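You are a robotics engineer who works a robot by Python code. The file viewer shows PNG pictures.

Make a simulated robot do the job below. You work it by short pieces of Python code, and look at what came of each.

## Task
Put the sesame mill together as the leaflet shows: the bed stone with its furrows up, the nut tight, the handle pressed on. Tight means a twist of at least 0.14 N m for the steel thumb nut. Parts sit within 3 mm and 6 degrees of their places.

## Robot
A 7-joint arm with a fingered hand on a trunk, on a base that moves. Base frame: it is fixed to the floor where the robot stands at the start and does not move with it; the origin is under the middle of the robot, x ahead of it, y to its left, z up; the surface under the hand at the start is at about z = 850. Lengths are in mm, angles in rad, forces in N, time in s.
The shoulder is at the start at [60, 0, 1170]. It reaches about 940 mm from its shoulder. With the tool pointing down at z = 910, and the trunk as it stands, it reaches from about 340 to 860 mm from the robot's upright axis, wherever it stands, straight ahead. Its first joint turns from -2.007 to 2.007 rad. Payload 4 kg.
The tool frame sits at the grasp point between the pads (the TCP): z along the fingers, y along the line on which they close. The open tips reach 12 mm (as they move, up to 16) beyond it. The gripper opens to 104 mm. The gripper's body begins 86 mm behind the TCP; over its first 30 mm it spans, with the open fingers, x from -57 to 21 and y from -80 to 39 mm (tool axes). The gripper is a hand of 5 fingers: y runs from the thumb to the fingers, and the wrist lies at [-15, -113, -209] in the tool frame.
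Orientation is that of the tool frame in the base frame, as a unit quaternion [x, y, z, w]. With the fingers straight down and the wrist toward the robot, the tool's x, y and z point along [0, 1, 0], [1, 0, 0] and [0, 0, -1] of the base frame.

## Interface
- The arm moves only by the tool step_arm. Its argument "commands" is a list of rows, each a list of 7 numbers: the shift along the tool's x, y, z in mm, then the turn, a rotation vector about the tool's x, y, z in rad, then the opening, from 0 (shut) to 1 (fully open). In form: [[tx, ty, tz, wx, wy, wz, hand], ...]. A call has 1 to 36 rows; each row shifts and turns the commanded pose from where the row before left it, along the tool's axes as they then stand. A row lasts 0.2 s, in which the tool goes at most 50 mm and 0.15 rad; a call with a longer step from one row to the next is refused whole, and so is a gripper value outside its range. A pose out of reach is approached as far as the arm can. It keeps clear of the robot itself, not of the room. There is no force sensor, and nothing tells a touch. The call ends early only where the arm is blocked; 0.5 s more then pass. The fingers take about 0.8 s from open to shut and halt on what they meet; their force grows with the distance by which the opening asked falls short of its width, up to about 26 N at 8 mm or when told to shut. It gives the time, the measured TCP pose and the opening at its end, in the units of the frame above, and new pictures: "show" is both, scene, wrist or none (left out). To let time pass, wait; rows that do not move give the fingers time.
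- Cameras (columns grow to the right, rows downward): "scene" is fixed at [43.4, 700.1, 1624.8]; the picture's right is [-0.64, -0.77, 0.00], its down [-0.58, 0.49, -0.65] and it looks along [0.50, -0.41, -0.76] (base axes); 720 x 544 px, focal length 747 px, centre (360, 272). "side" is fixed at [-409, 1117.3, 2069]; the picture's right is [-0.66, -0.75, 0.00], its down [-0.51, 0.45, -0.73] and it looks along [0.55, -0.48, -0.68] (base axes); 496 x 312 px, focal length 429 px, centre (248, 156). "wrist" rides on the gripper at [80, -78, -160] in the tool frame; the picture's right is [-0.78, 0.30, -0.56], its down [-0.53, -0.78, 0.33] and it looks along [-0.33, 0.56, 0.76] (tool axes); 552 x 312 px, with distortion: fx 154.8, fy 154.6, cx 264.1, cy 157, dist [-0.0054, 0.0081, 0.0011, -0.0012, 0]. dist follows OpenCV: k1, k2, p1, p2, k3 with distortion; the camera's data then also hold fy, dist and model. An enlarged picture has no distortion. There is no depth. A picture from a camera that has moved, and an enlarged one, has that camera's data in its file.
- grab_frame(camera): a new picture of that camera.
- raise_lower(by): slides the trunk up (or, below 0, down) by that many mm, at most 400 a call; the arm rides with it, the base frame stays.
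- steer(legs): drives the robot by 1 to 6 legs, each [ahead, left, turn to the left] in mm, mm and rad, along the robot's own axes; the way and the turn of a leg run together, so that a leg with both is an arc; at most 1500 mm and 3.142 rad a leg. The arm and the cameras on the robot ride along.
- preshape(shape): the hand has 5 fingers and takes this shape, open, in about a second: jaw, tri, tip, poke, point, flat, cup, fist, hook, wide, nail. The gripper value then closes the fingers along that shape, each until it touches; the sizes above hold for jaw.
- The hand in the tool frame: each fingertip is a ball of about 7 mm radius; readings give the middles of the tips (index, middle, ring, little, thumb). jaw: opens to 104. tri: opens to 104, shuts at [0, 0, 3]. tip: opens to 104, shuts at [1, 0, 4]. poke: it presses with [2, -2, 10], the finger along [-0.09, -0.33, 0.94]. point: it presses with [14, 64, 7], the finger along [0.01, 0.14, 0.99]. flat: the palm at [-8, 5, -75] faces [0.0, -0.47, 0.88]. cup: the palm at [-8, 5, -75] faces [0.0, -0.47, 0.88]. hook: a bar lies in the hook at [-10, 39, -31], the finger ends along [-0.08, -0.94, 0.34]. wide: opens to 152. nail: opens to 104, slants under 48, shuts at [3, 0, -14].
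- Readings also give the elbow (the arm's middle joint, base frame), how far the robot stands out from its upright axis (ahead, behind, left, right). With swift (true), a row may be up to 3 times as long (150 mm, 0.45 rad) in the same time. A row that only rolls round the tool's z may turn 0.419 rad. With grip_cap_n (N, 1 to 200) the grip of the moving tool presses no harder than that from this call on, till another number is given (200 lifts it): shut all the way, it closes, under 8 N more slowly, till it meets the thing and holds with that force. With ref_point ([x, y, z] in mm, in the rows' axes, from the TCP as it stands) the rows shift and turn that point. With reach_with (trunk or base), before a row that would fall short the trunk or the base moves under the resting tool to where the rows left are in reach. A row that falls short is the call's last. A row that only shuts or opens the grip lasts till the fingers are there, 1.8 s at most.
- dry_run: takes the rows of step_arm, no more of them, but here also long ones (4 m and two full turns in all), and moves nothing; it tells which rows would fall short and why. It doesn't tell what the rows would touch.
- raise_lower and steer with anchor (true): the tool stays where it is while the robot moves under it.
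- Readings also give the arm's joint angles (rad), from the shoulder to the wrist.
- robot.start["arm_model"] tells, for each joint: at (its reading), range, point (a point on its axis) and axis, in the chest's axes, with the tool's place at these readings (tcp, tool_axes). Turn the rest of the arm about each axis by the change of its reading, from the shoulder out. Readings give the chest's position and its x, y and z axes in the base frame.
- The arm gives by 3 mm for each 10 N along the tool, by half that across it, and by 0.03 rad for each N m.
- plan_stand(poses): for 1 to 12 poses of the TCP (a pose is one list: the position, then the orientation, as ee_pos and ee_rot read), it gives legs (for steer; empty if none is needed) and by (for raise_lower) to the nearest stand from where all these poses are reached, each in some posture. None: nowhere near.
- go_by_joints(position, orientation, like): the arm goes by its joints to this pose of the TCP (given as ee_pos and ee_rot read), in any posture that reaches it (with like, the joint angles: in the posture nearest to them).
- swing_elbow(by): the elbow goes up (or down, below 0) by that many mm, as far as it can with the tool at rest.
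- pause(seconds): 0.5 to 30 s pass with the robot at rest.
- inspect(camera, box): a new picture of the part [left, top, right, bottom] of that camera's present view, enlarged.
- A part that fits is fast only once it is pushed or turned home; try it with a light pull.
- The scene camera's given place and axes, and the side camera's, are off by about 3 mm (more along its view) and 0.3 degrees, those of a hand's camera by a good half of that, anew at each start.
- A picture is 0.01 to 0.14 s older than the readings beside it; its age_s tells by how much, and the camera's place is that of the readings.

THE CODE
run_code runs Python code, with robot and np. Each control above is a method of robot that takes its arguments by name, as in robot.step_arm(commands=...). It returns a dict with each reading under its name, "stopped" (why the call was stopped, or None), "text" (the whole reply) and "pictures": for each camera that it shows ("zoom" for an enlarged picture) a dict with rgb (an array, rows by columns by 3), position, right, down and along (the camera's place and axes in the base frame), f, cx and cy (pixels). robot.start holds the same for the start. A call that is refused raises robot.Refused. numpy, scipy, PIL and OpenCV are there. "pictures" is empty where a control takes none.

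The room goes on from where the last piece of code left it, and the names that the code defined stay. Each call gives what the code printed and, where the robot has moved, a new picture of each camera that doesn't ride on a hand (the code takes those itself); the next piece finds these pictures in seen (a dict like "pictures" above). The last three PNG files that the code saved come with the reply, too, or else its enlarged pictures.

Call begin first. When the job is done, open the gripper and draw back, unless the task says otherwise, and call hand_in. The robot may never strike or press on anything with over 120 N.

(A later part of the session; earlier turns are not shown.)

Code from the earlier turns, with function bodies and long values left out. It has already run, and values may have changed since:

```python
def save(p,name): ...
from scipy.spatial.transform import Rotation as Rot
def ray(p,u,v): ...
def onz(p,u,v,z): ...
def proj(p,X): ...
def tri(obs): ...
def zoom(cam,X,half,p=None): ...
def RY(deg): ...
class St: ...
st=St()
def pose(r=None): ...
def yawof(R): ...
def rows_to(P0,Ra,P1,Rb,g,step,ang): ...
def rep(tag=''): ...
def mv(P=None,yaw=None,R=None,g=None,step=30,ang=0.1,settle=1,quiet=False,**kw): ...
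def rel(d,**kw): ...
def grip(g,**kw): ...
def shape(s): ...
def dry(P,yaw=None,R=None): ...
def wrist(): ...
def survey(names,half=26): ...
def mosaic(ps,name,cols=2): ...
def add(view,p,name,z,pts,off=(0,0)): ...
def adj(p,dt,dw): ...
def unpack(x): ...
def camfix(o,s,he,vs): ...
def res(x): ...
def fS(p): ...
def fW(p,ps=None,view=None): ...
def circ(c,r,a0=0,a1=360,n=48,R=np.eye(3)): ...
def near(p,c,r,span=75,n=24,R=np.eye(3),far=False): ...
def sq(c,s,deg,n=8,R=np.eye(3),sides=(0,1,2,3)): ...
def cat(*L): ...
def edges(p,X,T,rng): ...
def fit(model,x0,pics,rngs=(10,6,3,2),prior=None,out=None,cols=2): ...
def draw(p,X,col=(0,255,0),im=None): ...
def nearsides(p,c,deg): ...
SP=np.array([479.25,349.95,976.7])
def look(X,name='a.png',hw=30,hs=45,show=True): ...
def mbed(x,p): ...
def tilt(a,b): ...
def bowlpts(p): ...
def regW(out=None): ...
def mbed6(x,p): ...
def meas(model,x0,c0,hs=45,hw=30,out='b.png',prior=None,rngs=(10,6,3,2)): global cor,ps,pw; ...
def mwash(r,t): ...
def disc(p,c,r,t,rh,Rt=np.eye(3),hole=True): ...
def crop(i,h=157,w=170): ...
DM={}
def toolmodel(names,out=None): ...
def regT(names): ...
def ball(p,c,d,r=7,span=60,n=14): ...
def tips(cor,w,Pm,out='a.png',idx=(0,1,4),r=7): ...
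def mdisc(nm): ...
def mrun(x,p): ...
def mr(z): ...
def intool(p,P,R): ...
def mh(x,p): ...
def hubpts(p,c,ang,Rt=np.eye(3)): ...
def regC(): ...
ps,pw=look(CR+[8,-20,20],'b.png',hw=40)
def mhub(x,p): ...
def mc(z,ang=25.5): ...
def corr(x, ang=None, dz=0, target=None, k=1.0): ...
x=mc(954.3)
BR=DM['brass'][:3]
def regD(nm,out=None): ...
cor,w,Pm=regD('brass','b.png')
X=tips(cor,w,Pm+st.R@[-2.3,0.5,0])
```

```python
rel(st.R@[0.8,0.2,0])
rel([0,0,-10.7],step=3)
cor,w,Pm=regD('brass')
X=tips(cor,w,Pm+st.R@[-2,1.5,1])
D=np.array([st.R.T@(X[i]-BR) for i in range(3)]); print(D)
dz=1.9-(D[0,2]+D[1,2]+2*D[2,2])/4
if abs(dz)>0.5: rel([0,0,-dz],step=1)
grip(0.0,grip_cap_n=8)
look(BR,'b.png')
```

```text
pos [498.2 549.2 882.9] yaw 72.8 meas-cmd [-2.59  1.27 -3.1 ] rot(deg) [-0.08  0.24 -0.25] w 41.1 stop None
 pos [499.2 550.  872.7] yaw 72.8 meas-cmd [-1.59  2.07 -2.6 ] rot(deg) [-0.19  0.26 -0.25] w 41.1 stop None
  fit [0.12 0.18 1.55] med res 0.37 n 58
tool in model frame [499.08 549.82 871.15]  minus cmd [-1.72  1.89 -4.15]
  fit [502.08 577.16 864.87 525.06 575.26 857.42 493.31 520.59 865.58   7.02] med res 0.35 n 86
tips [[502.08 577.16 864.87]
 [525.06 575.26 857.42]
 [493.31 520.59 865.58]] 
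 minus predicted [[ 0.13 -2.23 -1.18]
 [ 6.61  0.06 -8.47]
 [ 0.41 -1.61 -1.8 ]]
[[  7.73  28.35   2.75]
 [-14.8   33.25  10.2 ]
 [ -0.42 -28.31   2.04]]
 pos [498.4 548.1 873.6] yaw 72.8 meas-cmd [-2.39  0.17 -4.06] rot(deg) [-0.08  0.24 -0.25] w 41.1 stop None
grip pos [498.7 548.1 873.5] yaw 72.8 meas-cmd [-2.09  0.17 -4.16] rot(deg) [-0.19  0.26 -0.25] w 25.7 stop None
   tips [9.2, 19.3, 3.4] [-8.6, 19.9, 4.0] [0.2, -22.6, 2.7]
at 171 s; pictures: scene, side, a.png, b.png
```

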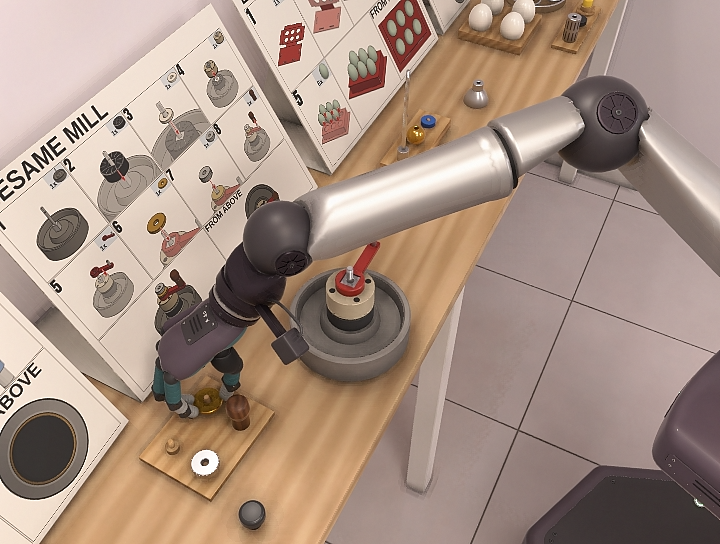

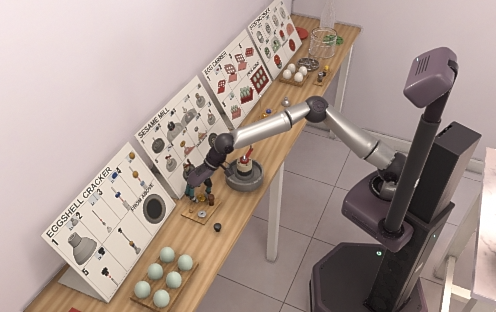

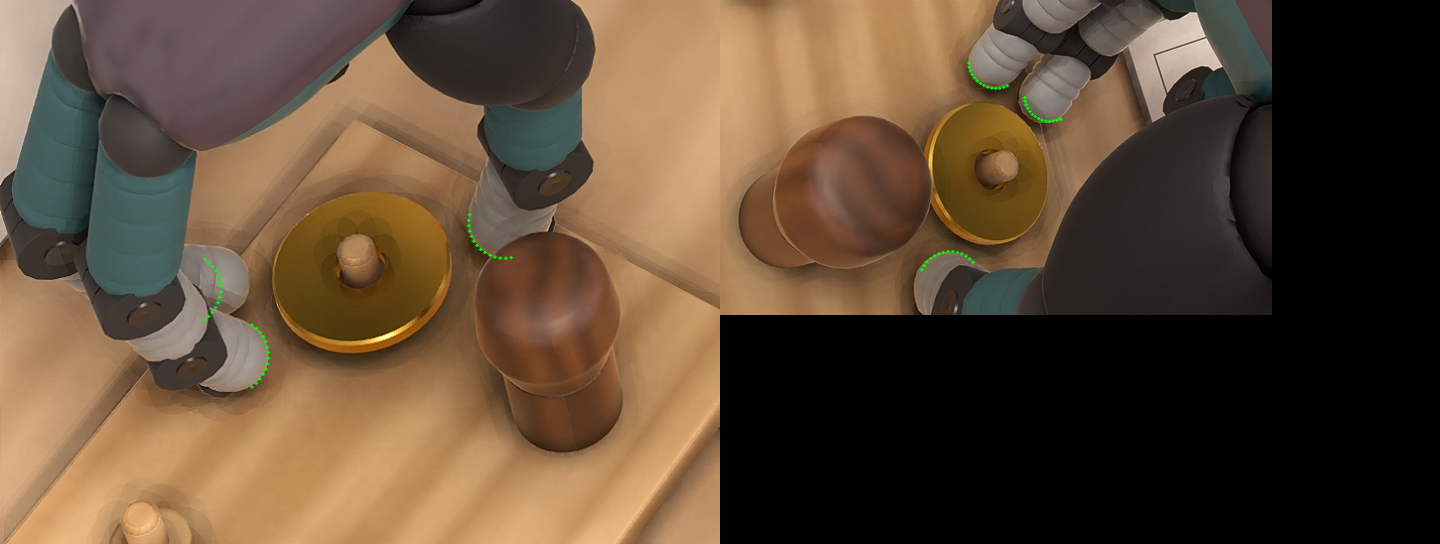

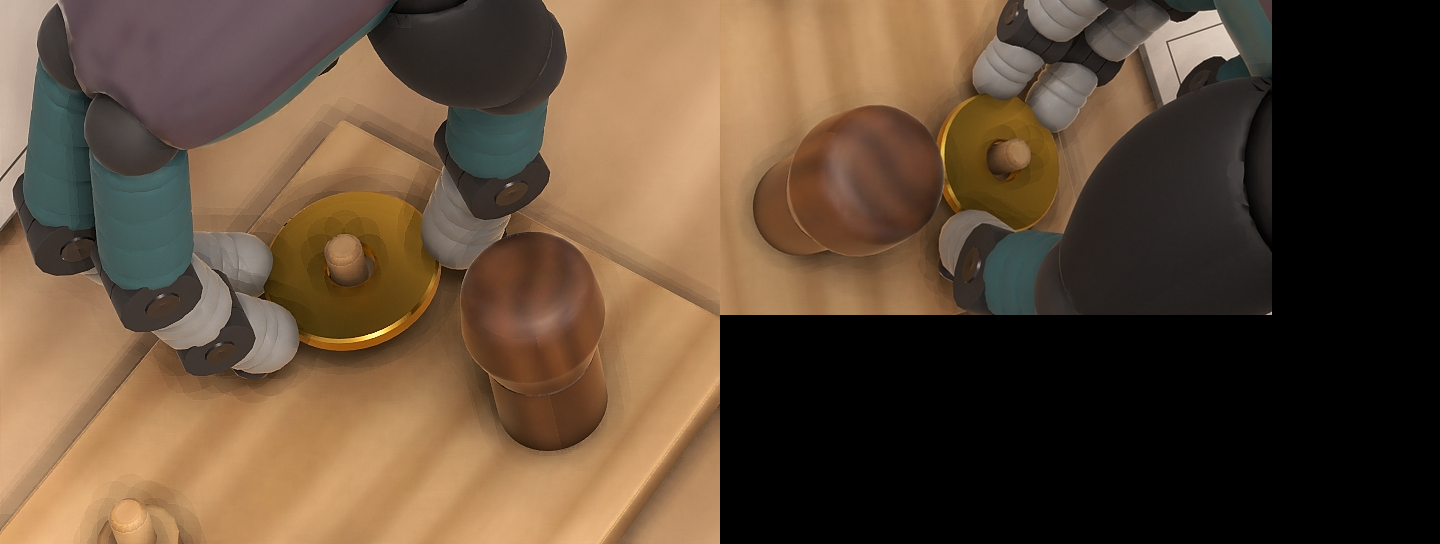

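```python
grip(0.40)
rel([0,0,-2.0],step=1)
cor,w,Pm=regD('brass')
X=tips(cor,w,Pm+st.R@[-2,0,1],idx=(0,4))
print([st.R.T@(X[i]-BR) for i in range(2)])
grip(0.0,grip_cap_n=8)
look(BR,'b.png')
```

```text
grip pos [498.7 548.2 873.4] yaw 72.8 meas-cmd [-2.09  0.27 -4.26] rot(deg) [-0.19  0.26 -0.25] w 41.4 stop None
   tips [9.1, 27.9, 3.1] [-8.8, 27.9, 3.8] [0.4, -28.9, 3.5]
 pos [498.4 549.6 871.5] yaw 72.8 meas-cmd [-2.39  1.67 -4.16] rot(deg) [-0.19  0.26 -0.25] w 41.3 stop None
  fit [-0.53  0.42  1.5 ] med res 0.30 n 56
tool in model frame [498.93 549.18 870.  ]  minus cmd [-1.87  1.25 -5.66]
  fit [500.3  577.3  865.86 491.22 521.31 867.5    7.02] med res 0.23 n 59
tips [[500.3  577.3  865.86]
 [491.22 521.31 867.5 ]] 
 minus predicted [[-0.1  -0.63  0.06]
 [-0.65  0.21  1.87]]
[array([ 9.47, 27.96,  1.76]), array([  1.79, -28.23,   0.12])]
grip pos [498.4 549.4 871.4] yaw 72.8 meas-cmd [-2.39  1.47 -4.26] rot(deg) [-0.19  0.26 -0.25] w 27.0 stop None
   tips [9.0, 18.5, 3.6] [-8.7, 20.5, 4.7] [-0.5, -21.5, 2.9]
at 175 s; pictures: scene, side, a.png, b.png
```

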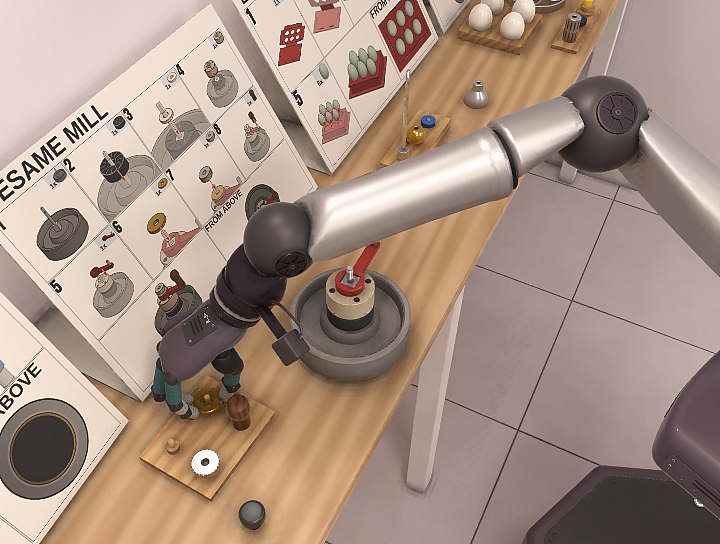

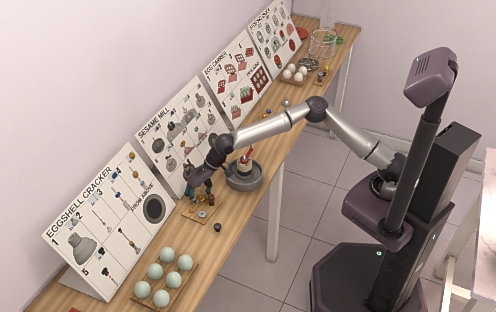

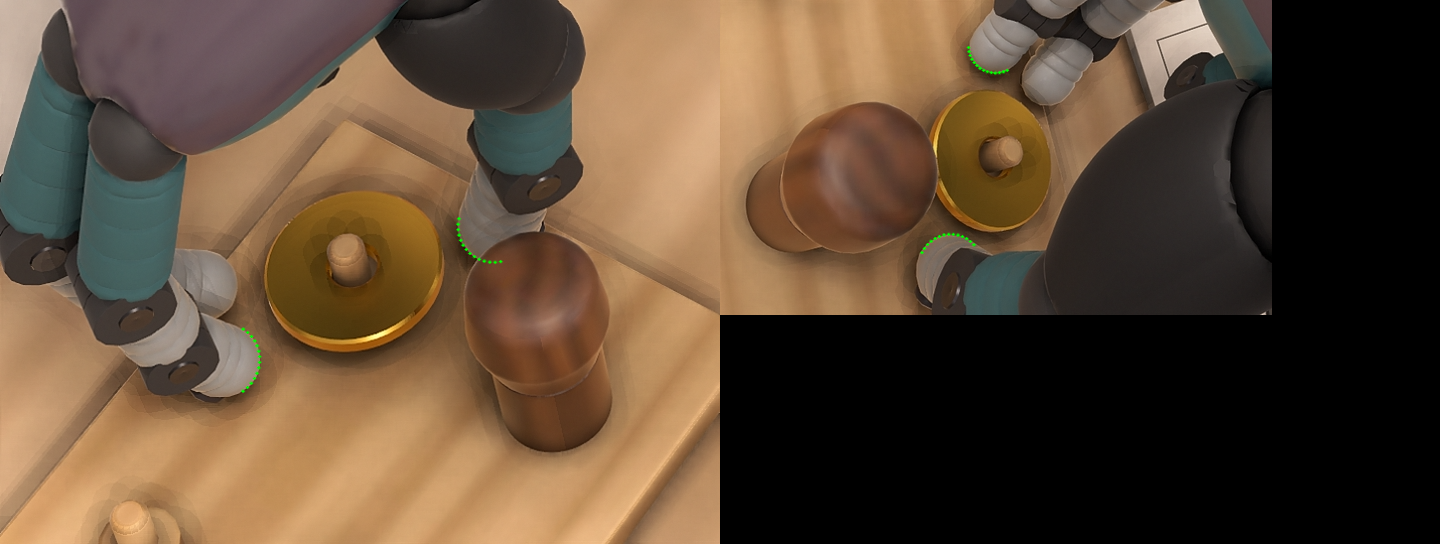

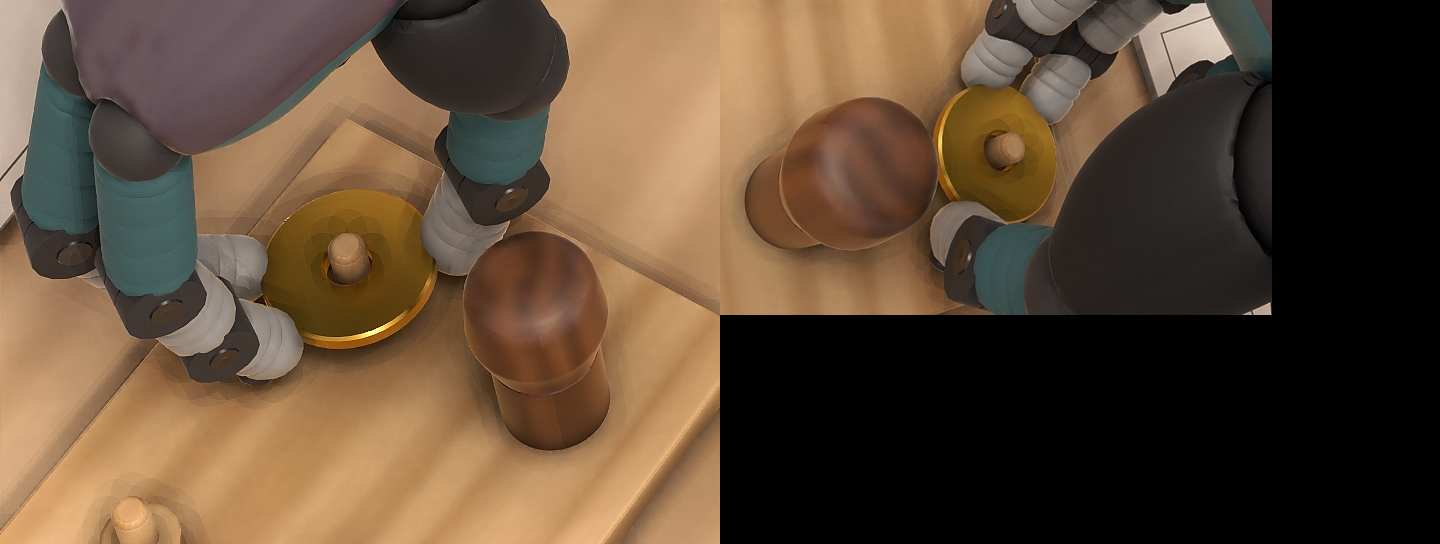

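```python
rel([0,0,14],step=2.5)
look(BR+[0,0,14],'a.png')
rel([0,0,40],step=8)
look(BR+[0,0,54],'b.png'); print(st.r['fingertips'])
```

```text
pos [497.7 549.  885.7] yaw 72.8 meas-cmd [-3.09  1.07 -3.96] rot(deg) [-0.19  0.26 -0.25] w 26.8 stop None
 pos [499.9 549.5 924.5] yaw 72.8 meas-cmd [-0.89  1.57 -5.16] rot(deg) [-0.08  0.24 -0.25] w 26.8 stop None
[[9.0, 18.5, 3.6], [-8.7, 20.3, 3.7], [-25.1, -5.0, -64.8], [-37.4, -6.2, -71.2], [-0.5, -21.5, 2.9]]
at 178 s; pictures: scene, side, a.png, b.png
```

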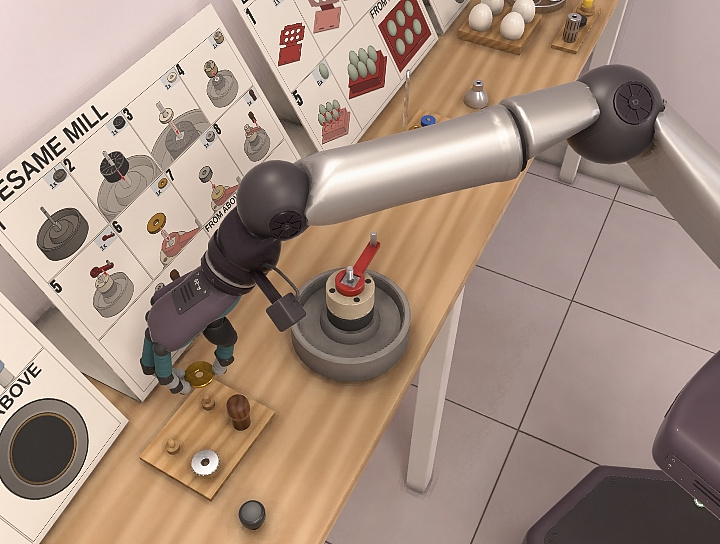

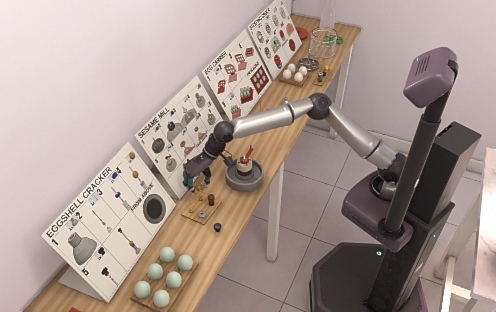

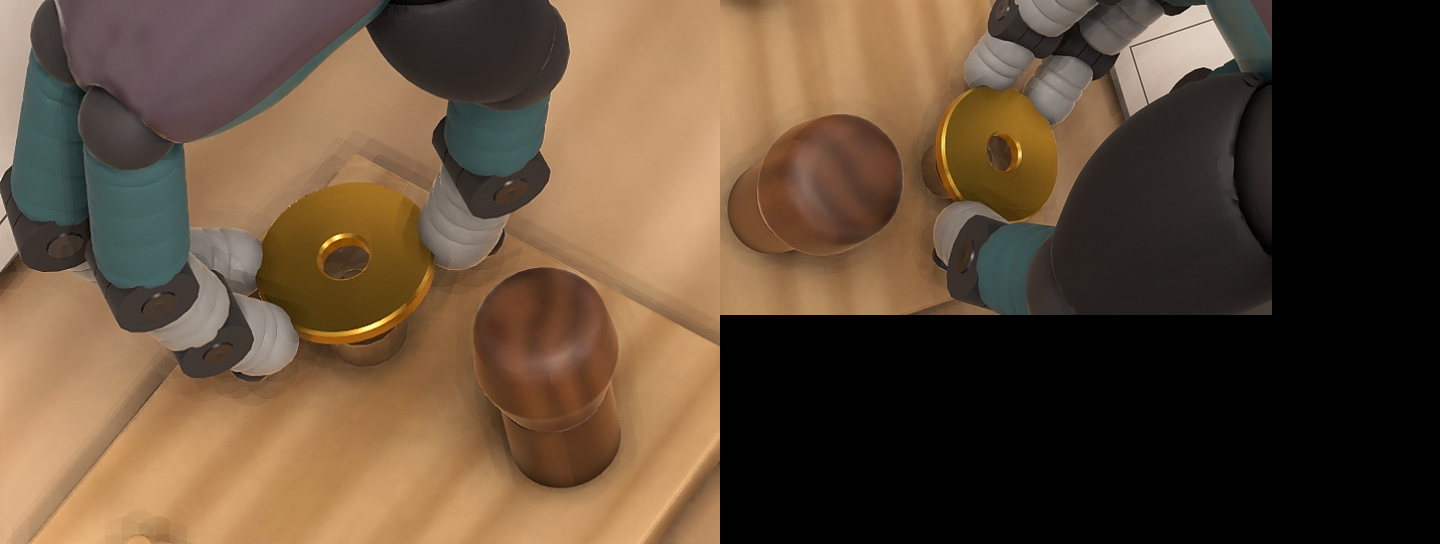

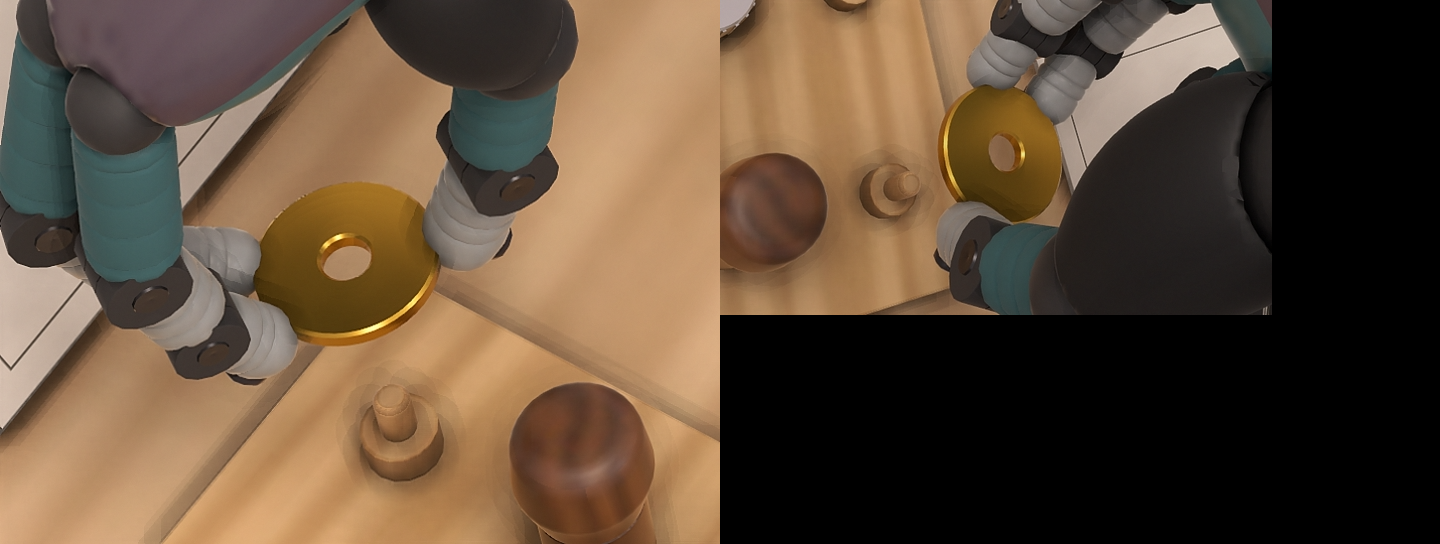

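```python
rel([0,0,100],step=20)
mv([479,350,1030],yaw=62,step=20)
mv([479,350,994],step=8)
def mw(nm,z): return meas(mdisc(nm),[*SP[:2],z,0,0],[*SP[:2],z-2],hw=26,rngs=(14,8,4,2))
x=mw('brass',986.5)
```

```text
pos [ 499.8  550.  1026.1] yaw 72.8 meas-cmd [-0.99  2.07 -3.56] rot(deg) [-0.08  0.24 -0.25] w 26.9 stop None
 pos [ 477.3  351.4 1026.8] yaw 62.1 meas-cmd [-1.7  1.4 -3.2] rot(deg) [-0.08  0.14  0.12] w 25.7 stop None
 pos [477.9 351.2 989.8] yaw 62.1 meas-cmd [-1.1  1.2 -4.2] rot(deg) [-0.19  0.17  0.12] w 25.7 stop None
  fit [ 0.63  0.05  0.87 -0.1  -0.07  0.  ] med res 0.20 n 132
  fit [480.99 349.24 986.55  -0.44   5.76] med res 0.47 n 119
offset from spindle [ 1.74 -0.71] z 986.5512686593756 in tool [-3.65 -0.28  3.25]
at 183 s; pictures: scene, side, b.png
```

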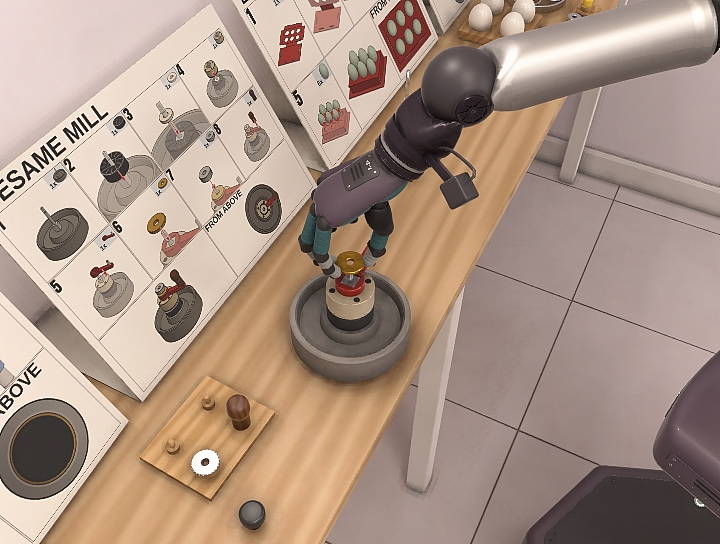

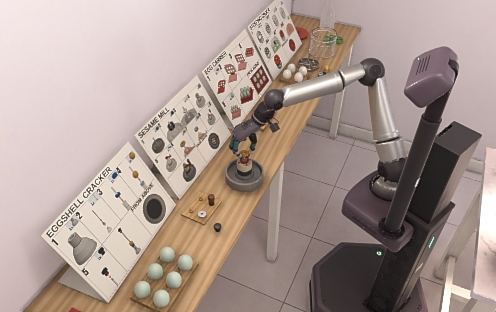

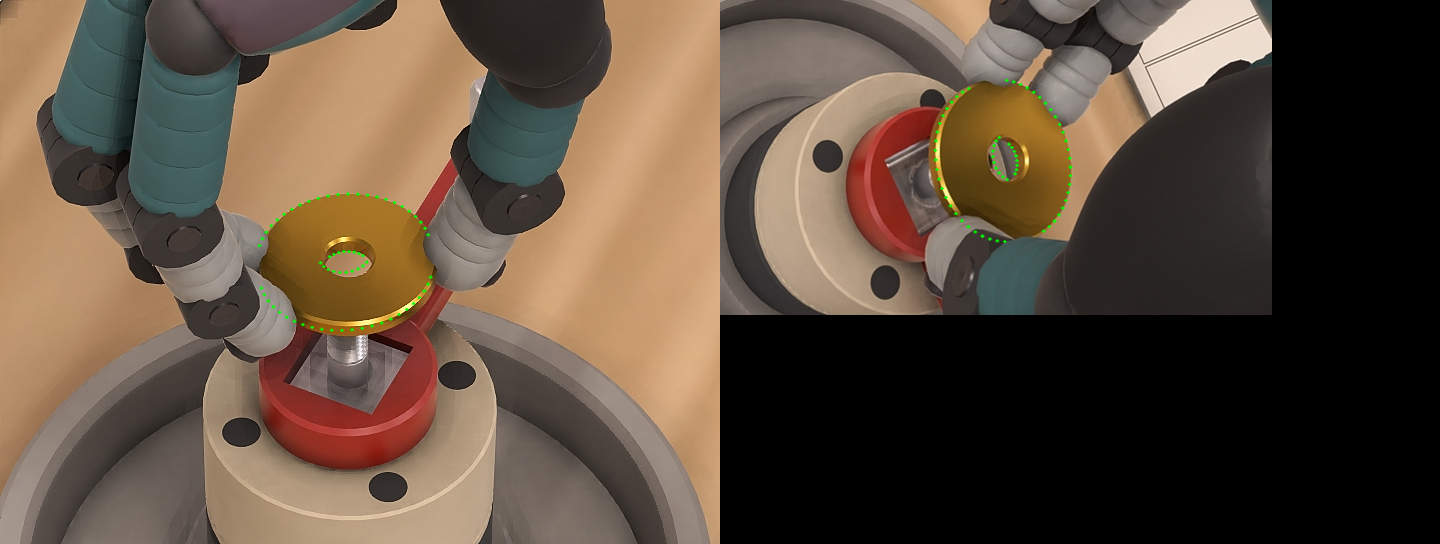

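```python
def mfar(nm):
    r,t,rh=DM[nm][3:6]
    def m(x,p):
        c=np.array(x[:3]); return cat(near(p,c,r,span=60,n=24,far=True),near(p,c,rh,span=75,n=14))
    return m
def mw2(nm,z):
    x=meas(mfar(nm),[*SP[:2],z],[*SP[:2],z-2],hw=26,rngs=(12,8,4,2),out='a.png')
    x=fit(mdisc(nm),[*x,0,0],[ps,pw],rngs=(3,2,1.5),out='b.png'); print('offset',x[:2]-SP[:2]); return x
x=mw2('brass',986.5)
```

```text
fit [ 0.64  0.03  0.9  -0.09 -0.07  0.  ] med res 0.20 n 129
  fit [480.07 348.97 986.13] med res 0.47 n 76
offset from spindle [ 0.82 -0.98] z 986.1282540639118 in tool [-2.96 -0.94  3.67]
  fit [479.95 349.01 986.45   0.22   0.58] med res 0.30 n 123
offset [ 0.7  -0.94]
at 183 s; pictures: a.png, b.png
```

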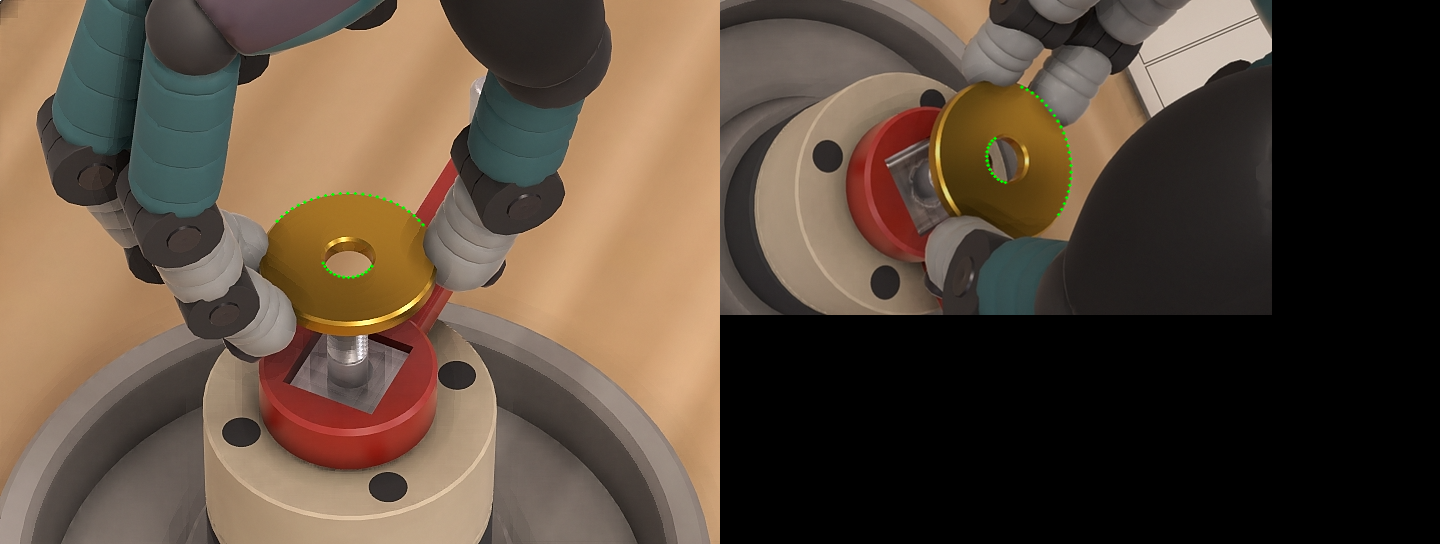

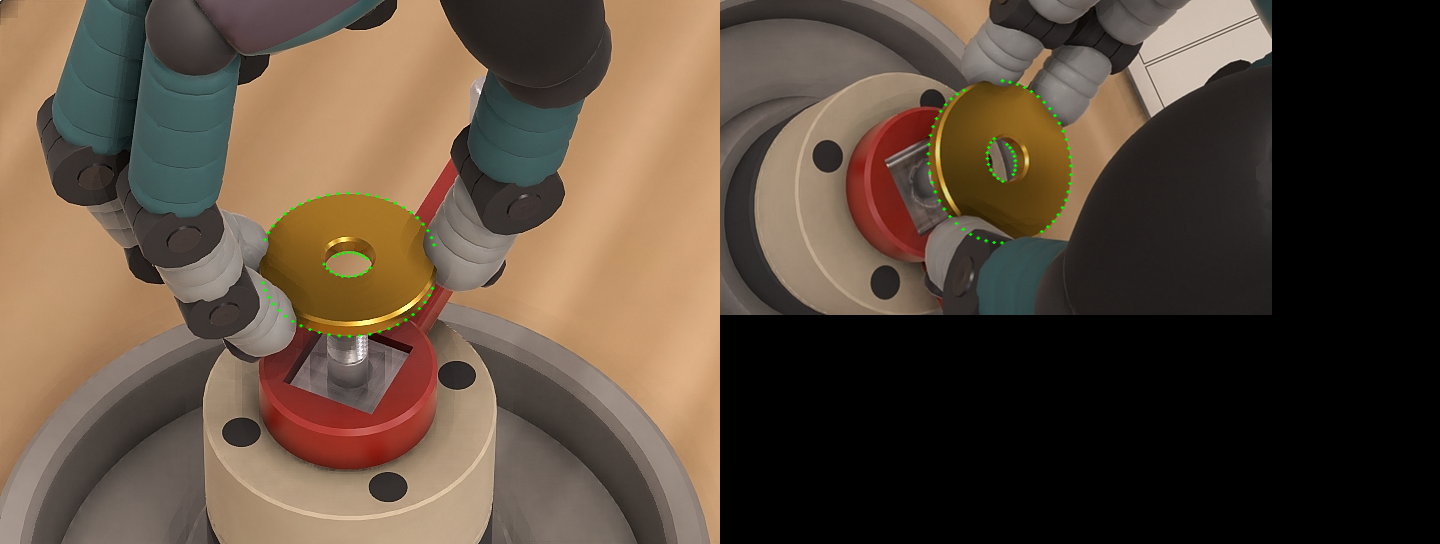

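```python
rel([-0.65,0.8,-3],step=1.5)
x=mw2('brass',983.4)
if np.linalg.norm(x[:2]-SP[:2])<1.0:
    rel([*(SP[:2]-x[:2])*0.7,0])
    rel([0,0,-12],step=1.5)
    x=mw2('brass',971.4)
```

```text
pos [477.1 351.7 987.3] yaw 62.1 meas-cmd [-1.25  0.9  -3.7 ] rot(deg) [-0.19  0.17  0.12] w 25.7 stop None
  fit [0.35 1.81 2.37 0.02 0.1  0.  ] med res 0.15 n 132
  fit [479.6  349.54 982.8 ] med res 0.47 n 76
offset from spindle [ 0.35 -0.41] z 982.7986539869167 in tool [-3.22 -0.72  4.5 ]
  fit [479.31 349.63 983.25   0.45   0.54] med res 0.29 n 122
offset [ 0.06 -0.32]
 pos [477.1 351.6 987.1] yaw 62.1 meas-cmd [-1.2   0.58 -3.9 ] rot(deg) [-0.19  0.17  0.12] w 25.7 stop None
 pos [476.8 352.3 975. ] yaw 62.1 meas-cmd [-1.5   1.28 -4.  ] rot(deg) [-0.19  0.17  0.12] w 25.5 stop None
  fit [0.4  1.25 0.47 0.1  0.04 0.  ] med res 0.20 n 137
  fit [480.05 349.19 971.14] med res 0.43 n 76
offset from spindle [ 0.8  -0.76] z 971.1399017784013 in tool [-4.33 -1.22  3.86]
  fit [479.86 349.26 971.37   0.06   1.21] med res 0.32 n 121
offset [ 0.61 -0.69]
at 187 s; pictures: scene, side, a.png, b.png
```

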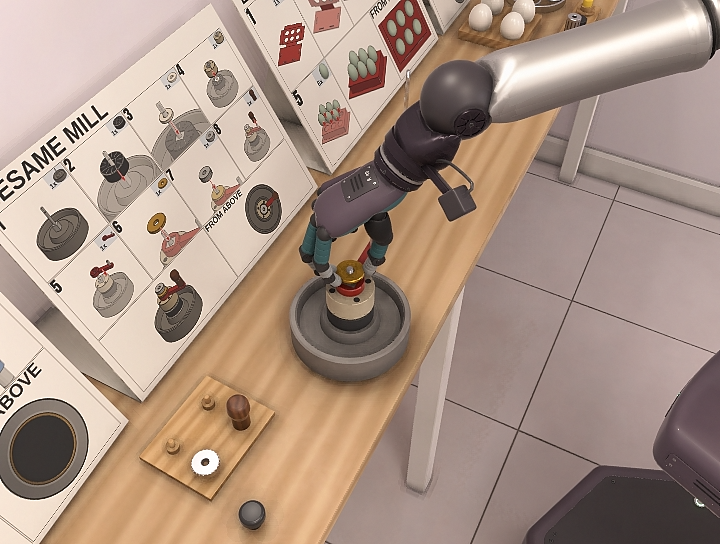

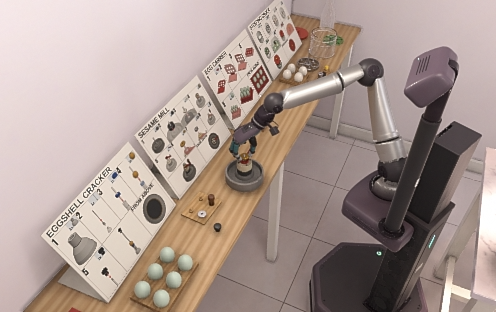

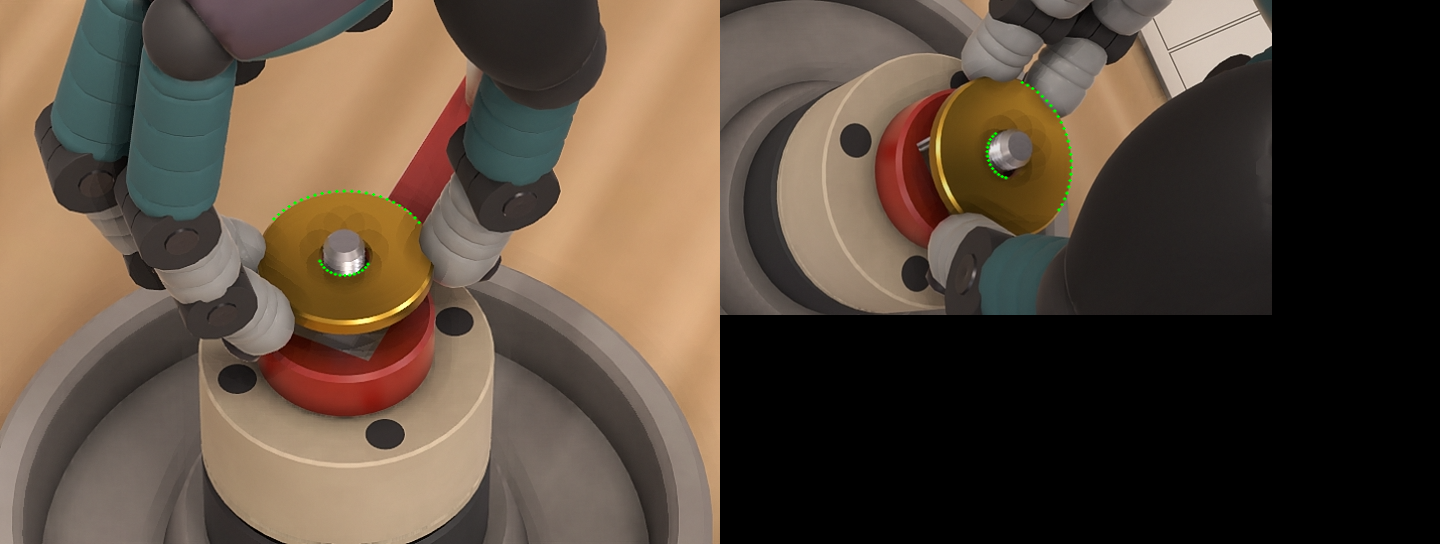

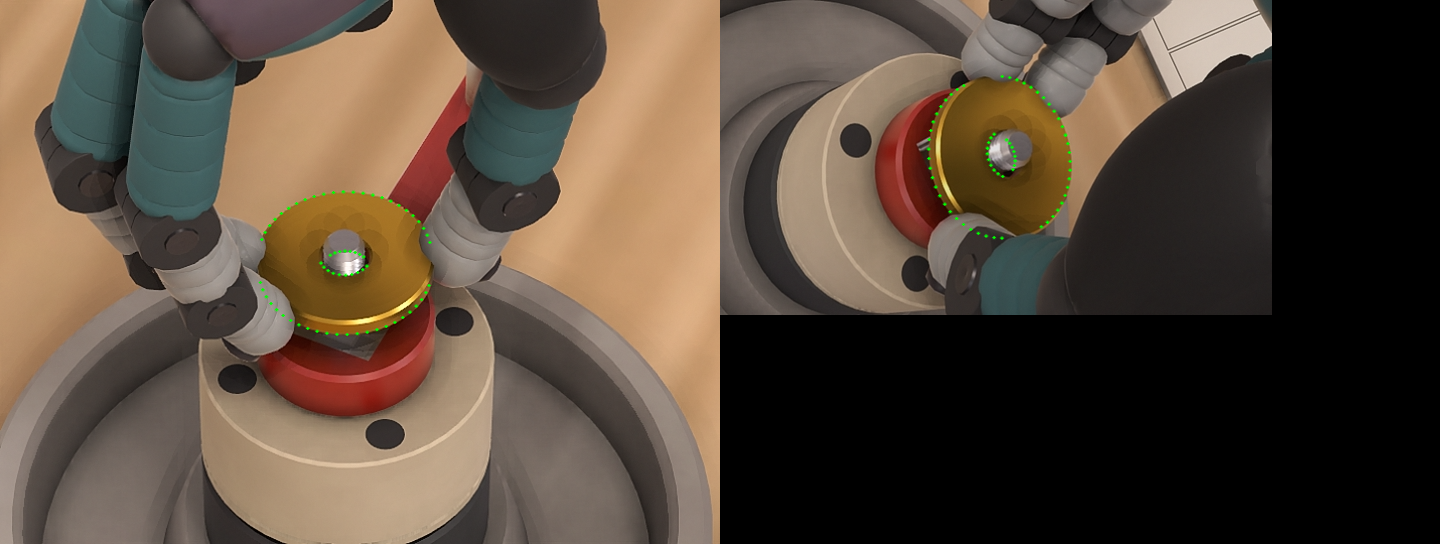

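```python
rel([-0.4,0.45,-10.3],step=1.7)
grip(0.42)
rel([0,0,70],step=10)
x=mw2('brass',959.5); XB=x.copy()
```

```text
pos [474.8 353.2 965.3] yaw 62.1 meas-cmd [-3.1   1.73 -3.4 ] rot(deg) [-0.22  0.06  0.12] w 25.7 stop None
grip pos [474.4 352.3 963.3] yaw 62.1 meas-cmd [-3.5   0.83 -5.4 ] rot(deg) [-0.19  0.17  0.12] w 43.4 stop None
   tips [9.7, 29.4, 4.3] [-8.6, 29.0, 3.8] [0.7, -29.8, 3.1]
 pos [ 475.7  352.2 1034. ] yaw 62.1 meas-cmd [-2.2   0.73 -4.7 ] rot(deg) [-0.22  0.06  0.12] w 43.1 stop None
  fit [ 0.12 -0.94  0.14 -0.24  0.18 -0.  ] med res 0.12 n 141
  fit [481.31 349.4  958.56] med res 0.94 n 64
offset from spindle [ 2.06 -0.55] z 958.5605332282444 in tool [-6.2   0.44 75.44]
  fit [480.5  349.54 959.54   0.97   6.54] med res 0.52 n 124
offset [ 1.25 -0.41]
at 193 s; pictures: scene, side, a.png, b.png
```

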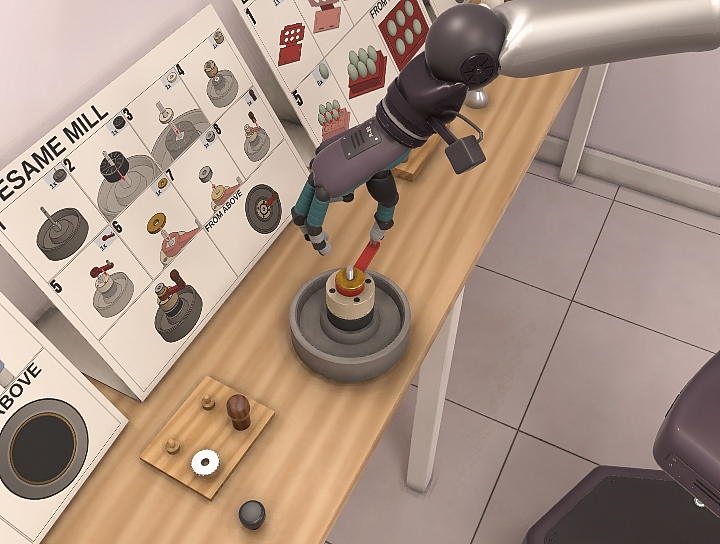

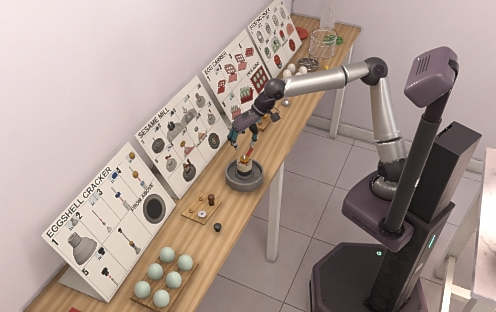

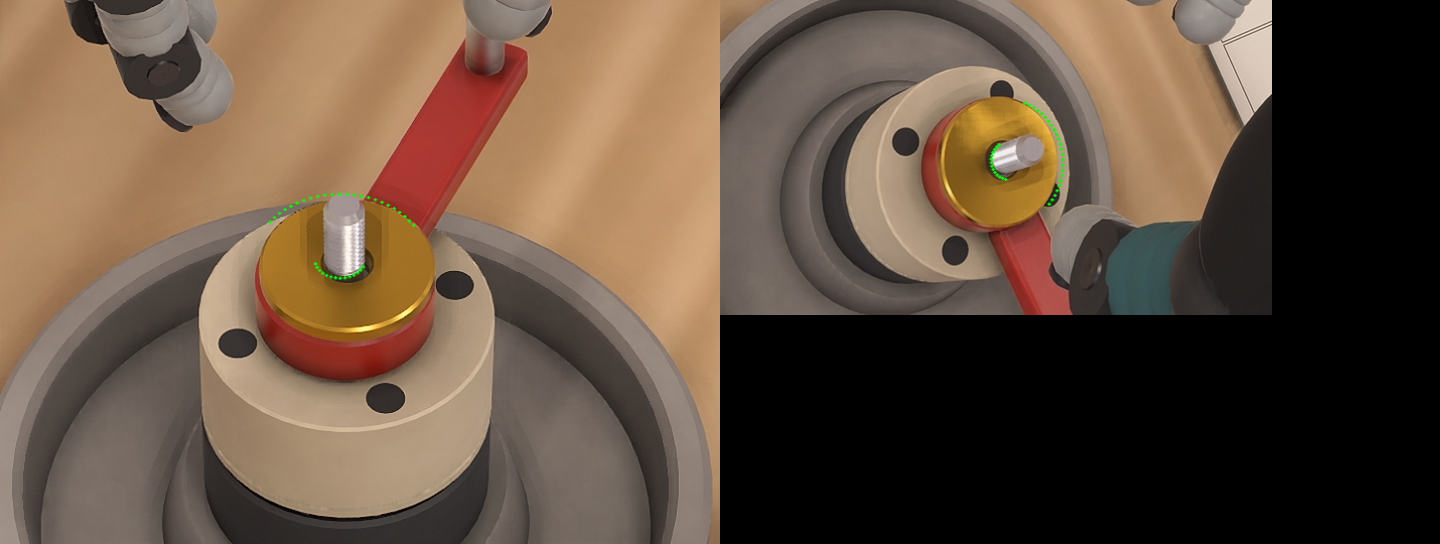

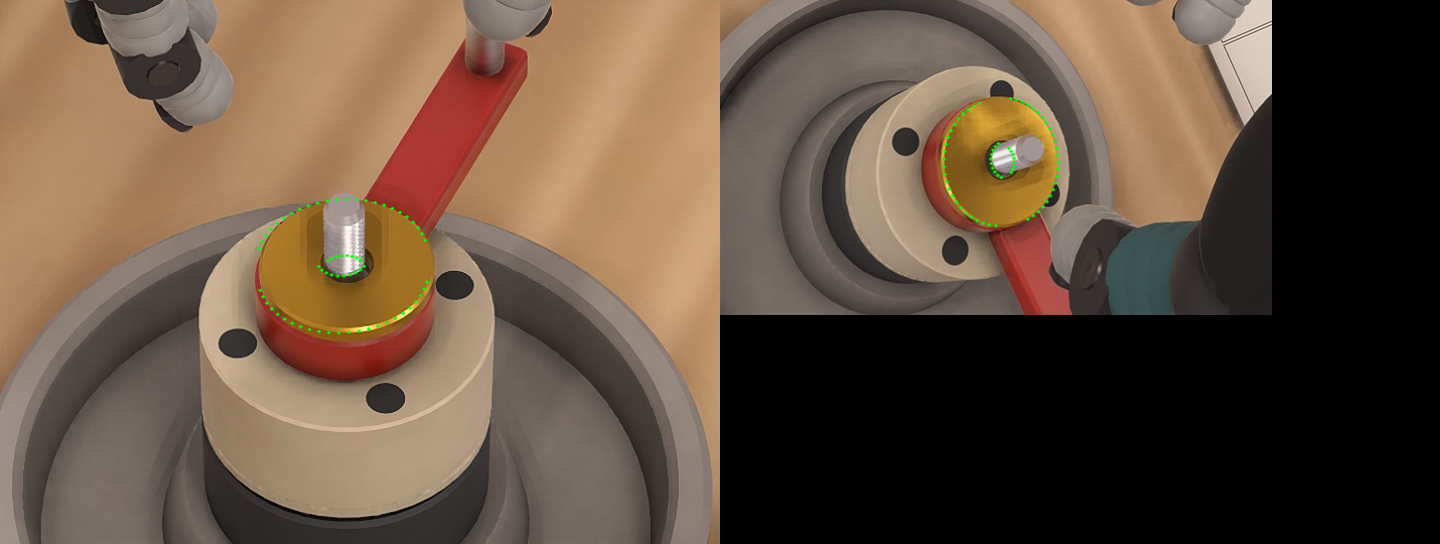

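```python
NU=DM['nut'][:3]
mv([450,480,1040],yaw=65,g=0.40)
mv([434.3,592.3,1000],yaw=65)
mv([434.3,592.3,930],step=20)
mv([434.3,592.3,888],step=8); print(st.r['joint angles'],st.r['elbow'])
cor,w,Pm=regD('nut','b.png')
X=tips(cor,w,Pm+st.R@[-2,0.3,0.5])
for i in range(3): print(st.R.T@(X[i]-NU))
```

```text
pos [ 449.1  479.6 1034.5] yaw 64.9 meas-cmd [-0.9 -0.4 -5.5] rot(deg) [-0.11  0.02 -0.07] w 41.5 stop None
 pos [432.4 592.1 993.9] yaw 64.9 meas-cmd [-1.9 -0.2 -6.1] rot(deg) [-0.29  0.3  -0.07] w 41.5 stop None
 pos [431.9 593.  925.4] yaw 65.0 meas-cmd [-2.4  0.7 -4.6] rot(deg) [-0.17  0.27  0.04] w 41.5 stop None
 pos [431.5 593.  884.1] yaw 65.0 meas-cmd [-2.8  0.7 -3.9] rot(deg) [-0.17  0.27  0.04] w 41.5 stop None
[-0.524, 1.021, 0.923, 1.098, -0.956, 0.721, 0.304] [320.6, 149.6, 1169.9]
  fit [-1.   -0.42  1.51] med res 0.29 n 61
tool in model frame [432.5  593.42 882.59]  minus cmd [-1.8   1.12 -5.41]
  fit [438.35 620.88 878.05 454.28 613.79 878.47 421.12 566.56 881.23   7.02] med res 0.31 n 94
tips [[438.35 620.88 878.05]
 [454.28 613.79 878.47]
 [421.12 566.56 881.23]] 
 minus predicted [[ 0.18 -0.87  0.17]
 [ 0.6  -0.52  0.54]
 [-1.53  0.68  1.9 ]]
[ 8.26 27.92 -7.07]
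[-9.18 28.23 -7.49]
[  0.92 -28.58 -10.25]
at 199 s; pictures: scene, side, b.png, a.png
```

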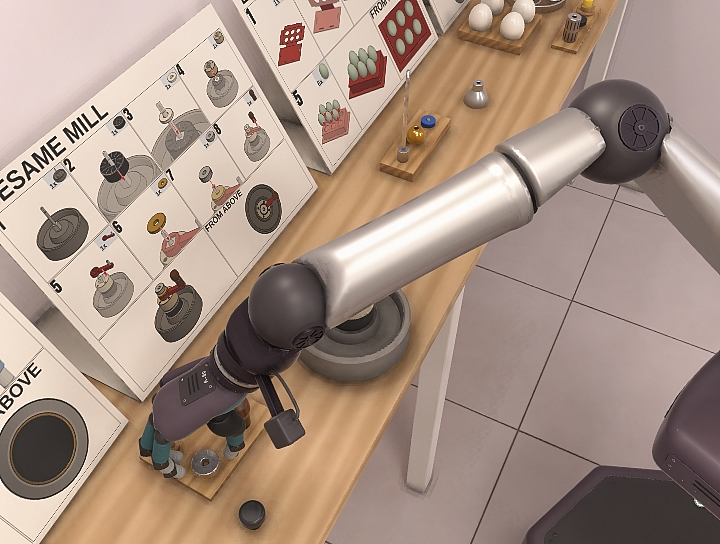

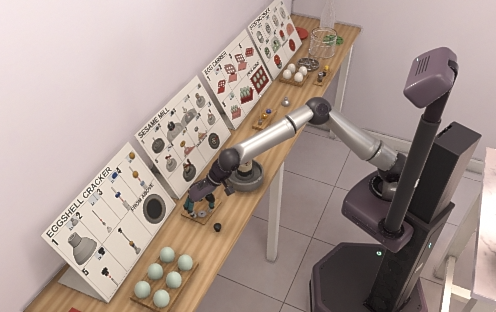

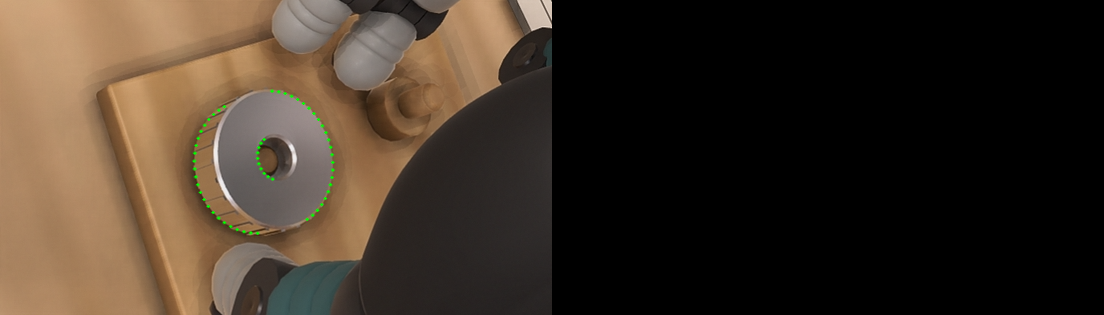

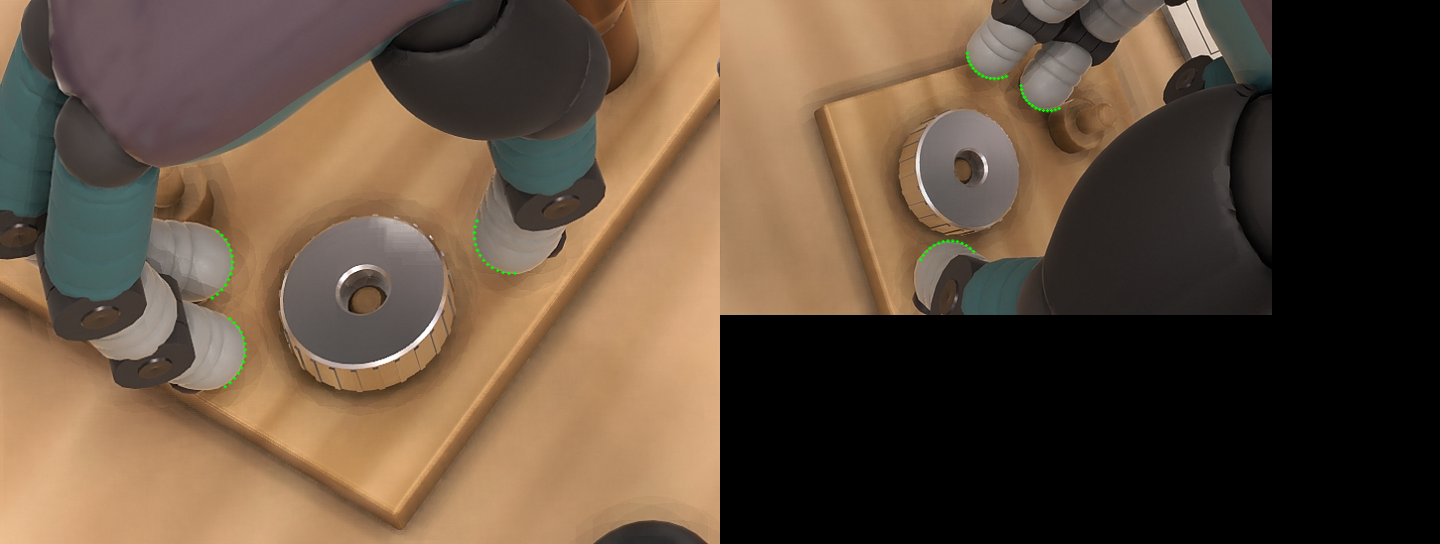

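```python
rel([0,0,-12.3],step=3)
grip(0.0,grip_cap_n=12)
look(NU,'a.png')
rel([0,0,14],step=2.5)
rel([0,0,40],step=8)
look(NU+[0,0,54],'b.png'); print(st.r['fingertips'])
```

```text
pos [433.6 591.9 871.5] yaw 64.9 meas-cmd [-0.7 -0.4 -4.2] rot(deg) [-0.17  0.27 -0.07] w 41.5 stop None
grip pos [433.7 592.1 871.4] yaw 64.9 meas-cmd [-0.6 -0.2 -4.3] rot(deg) [-0.17  0.27 -0.07] w 19.6 stop None
   tips [8.8, 17.6, 4.6] [-8.0, 17.1, 3.7] [-1.1, -20.2, 3.6]
 pos [432.1 591.7 883.9] yaw 65.0 meas-cmd [-2.2 -0.6 -5.8] rot(deg) [-0.2   0.16  0.04] w 18.7 stop None
 pos [432.6 593.8 925.8] yaw 65.0 meas-cmd [-1.7  1.5 -3.9] rot(deg) [0.   0.   0.04] w 18.7 stop None
[[10.4, 15.9, 5.0], [-7.8, 17.1, 3.5], [-25.4, -5.0, -66.0], [-37.4, -4.9, -71.3], [0.1, -20.5, 2.7]]
at 205 s; pictures: scene, side, a.png, b.png
```

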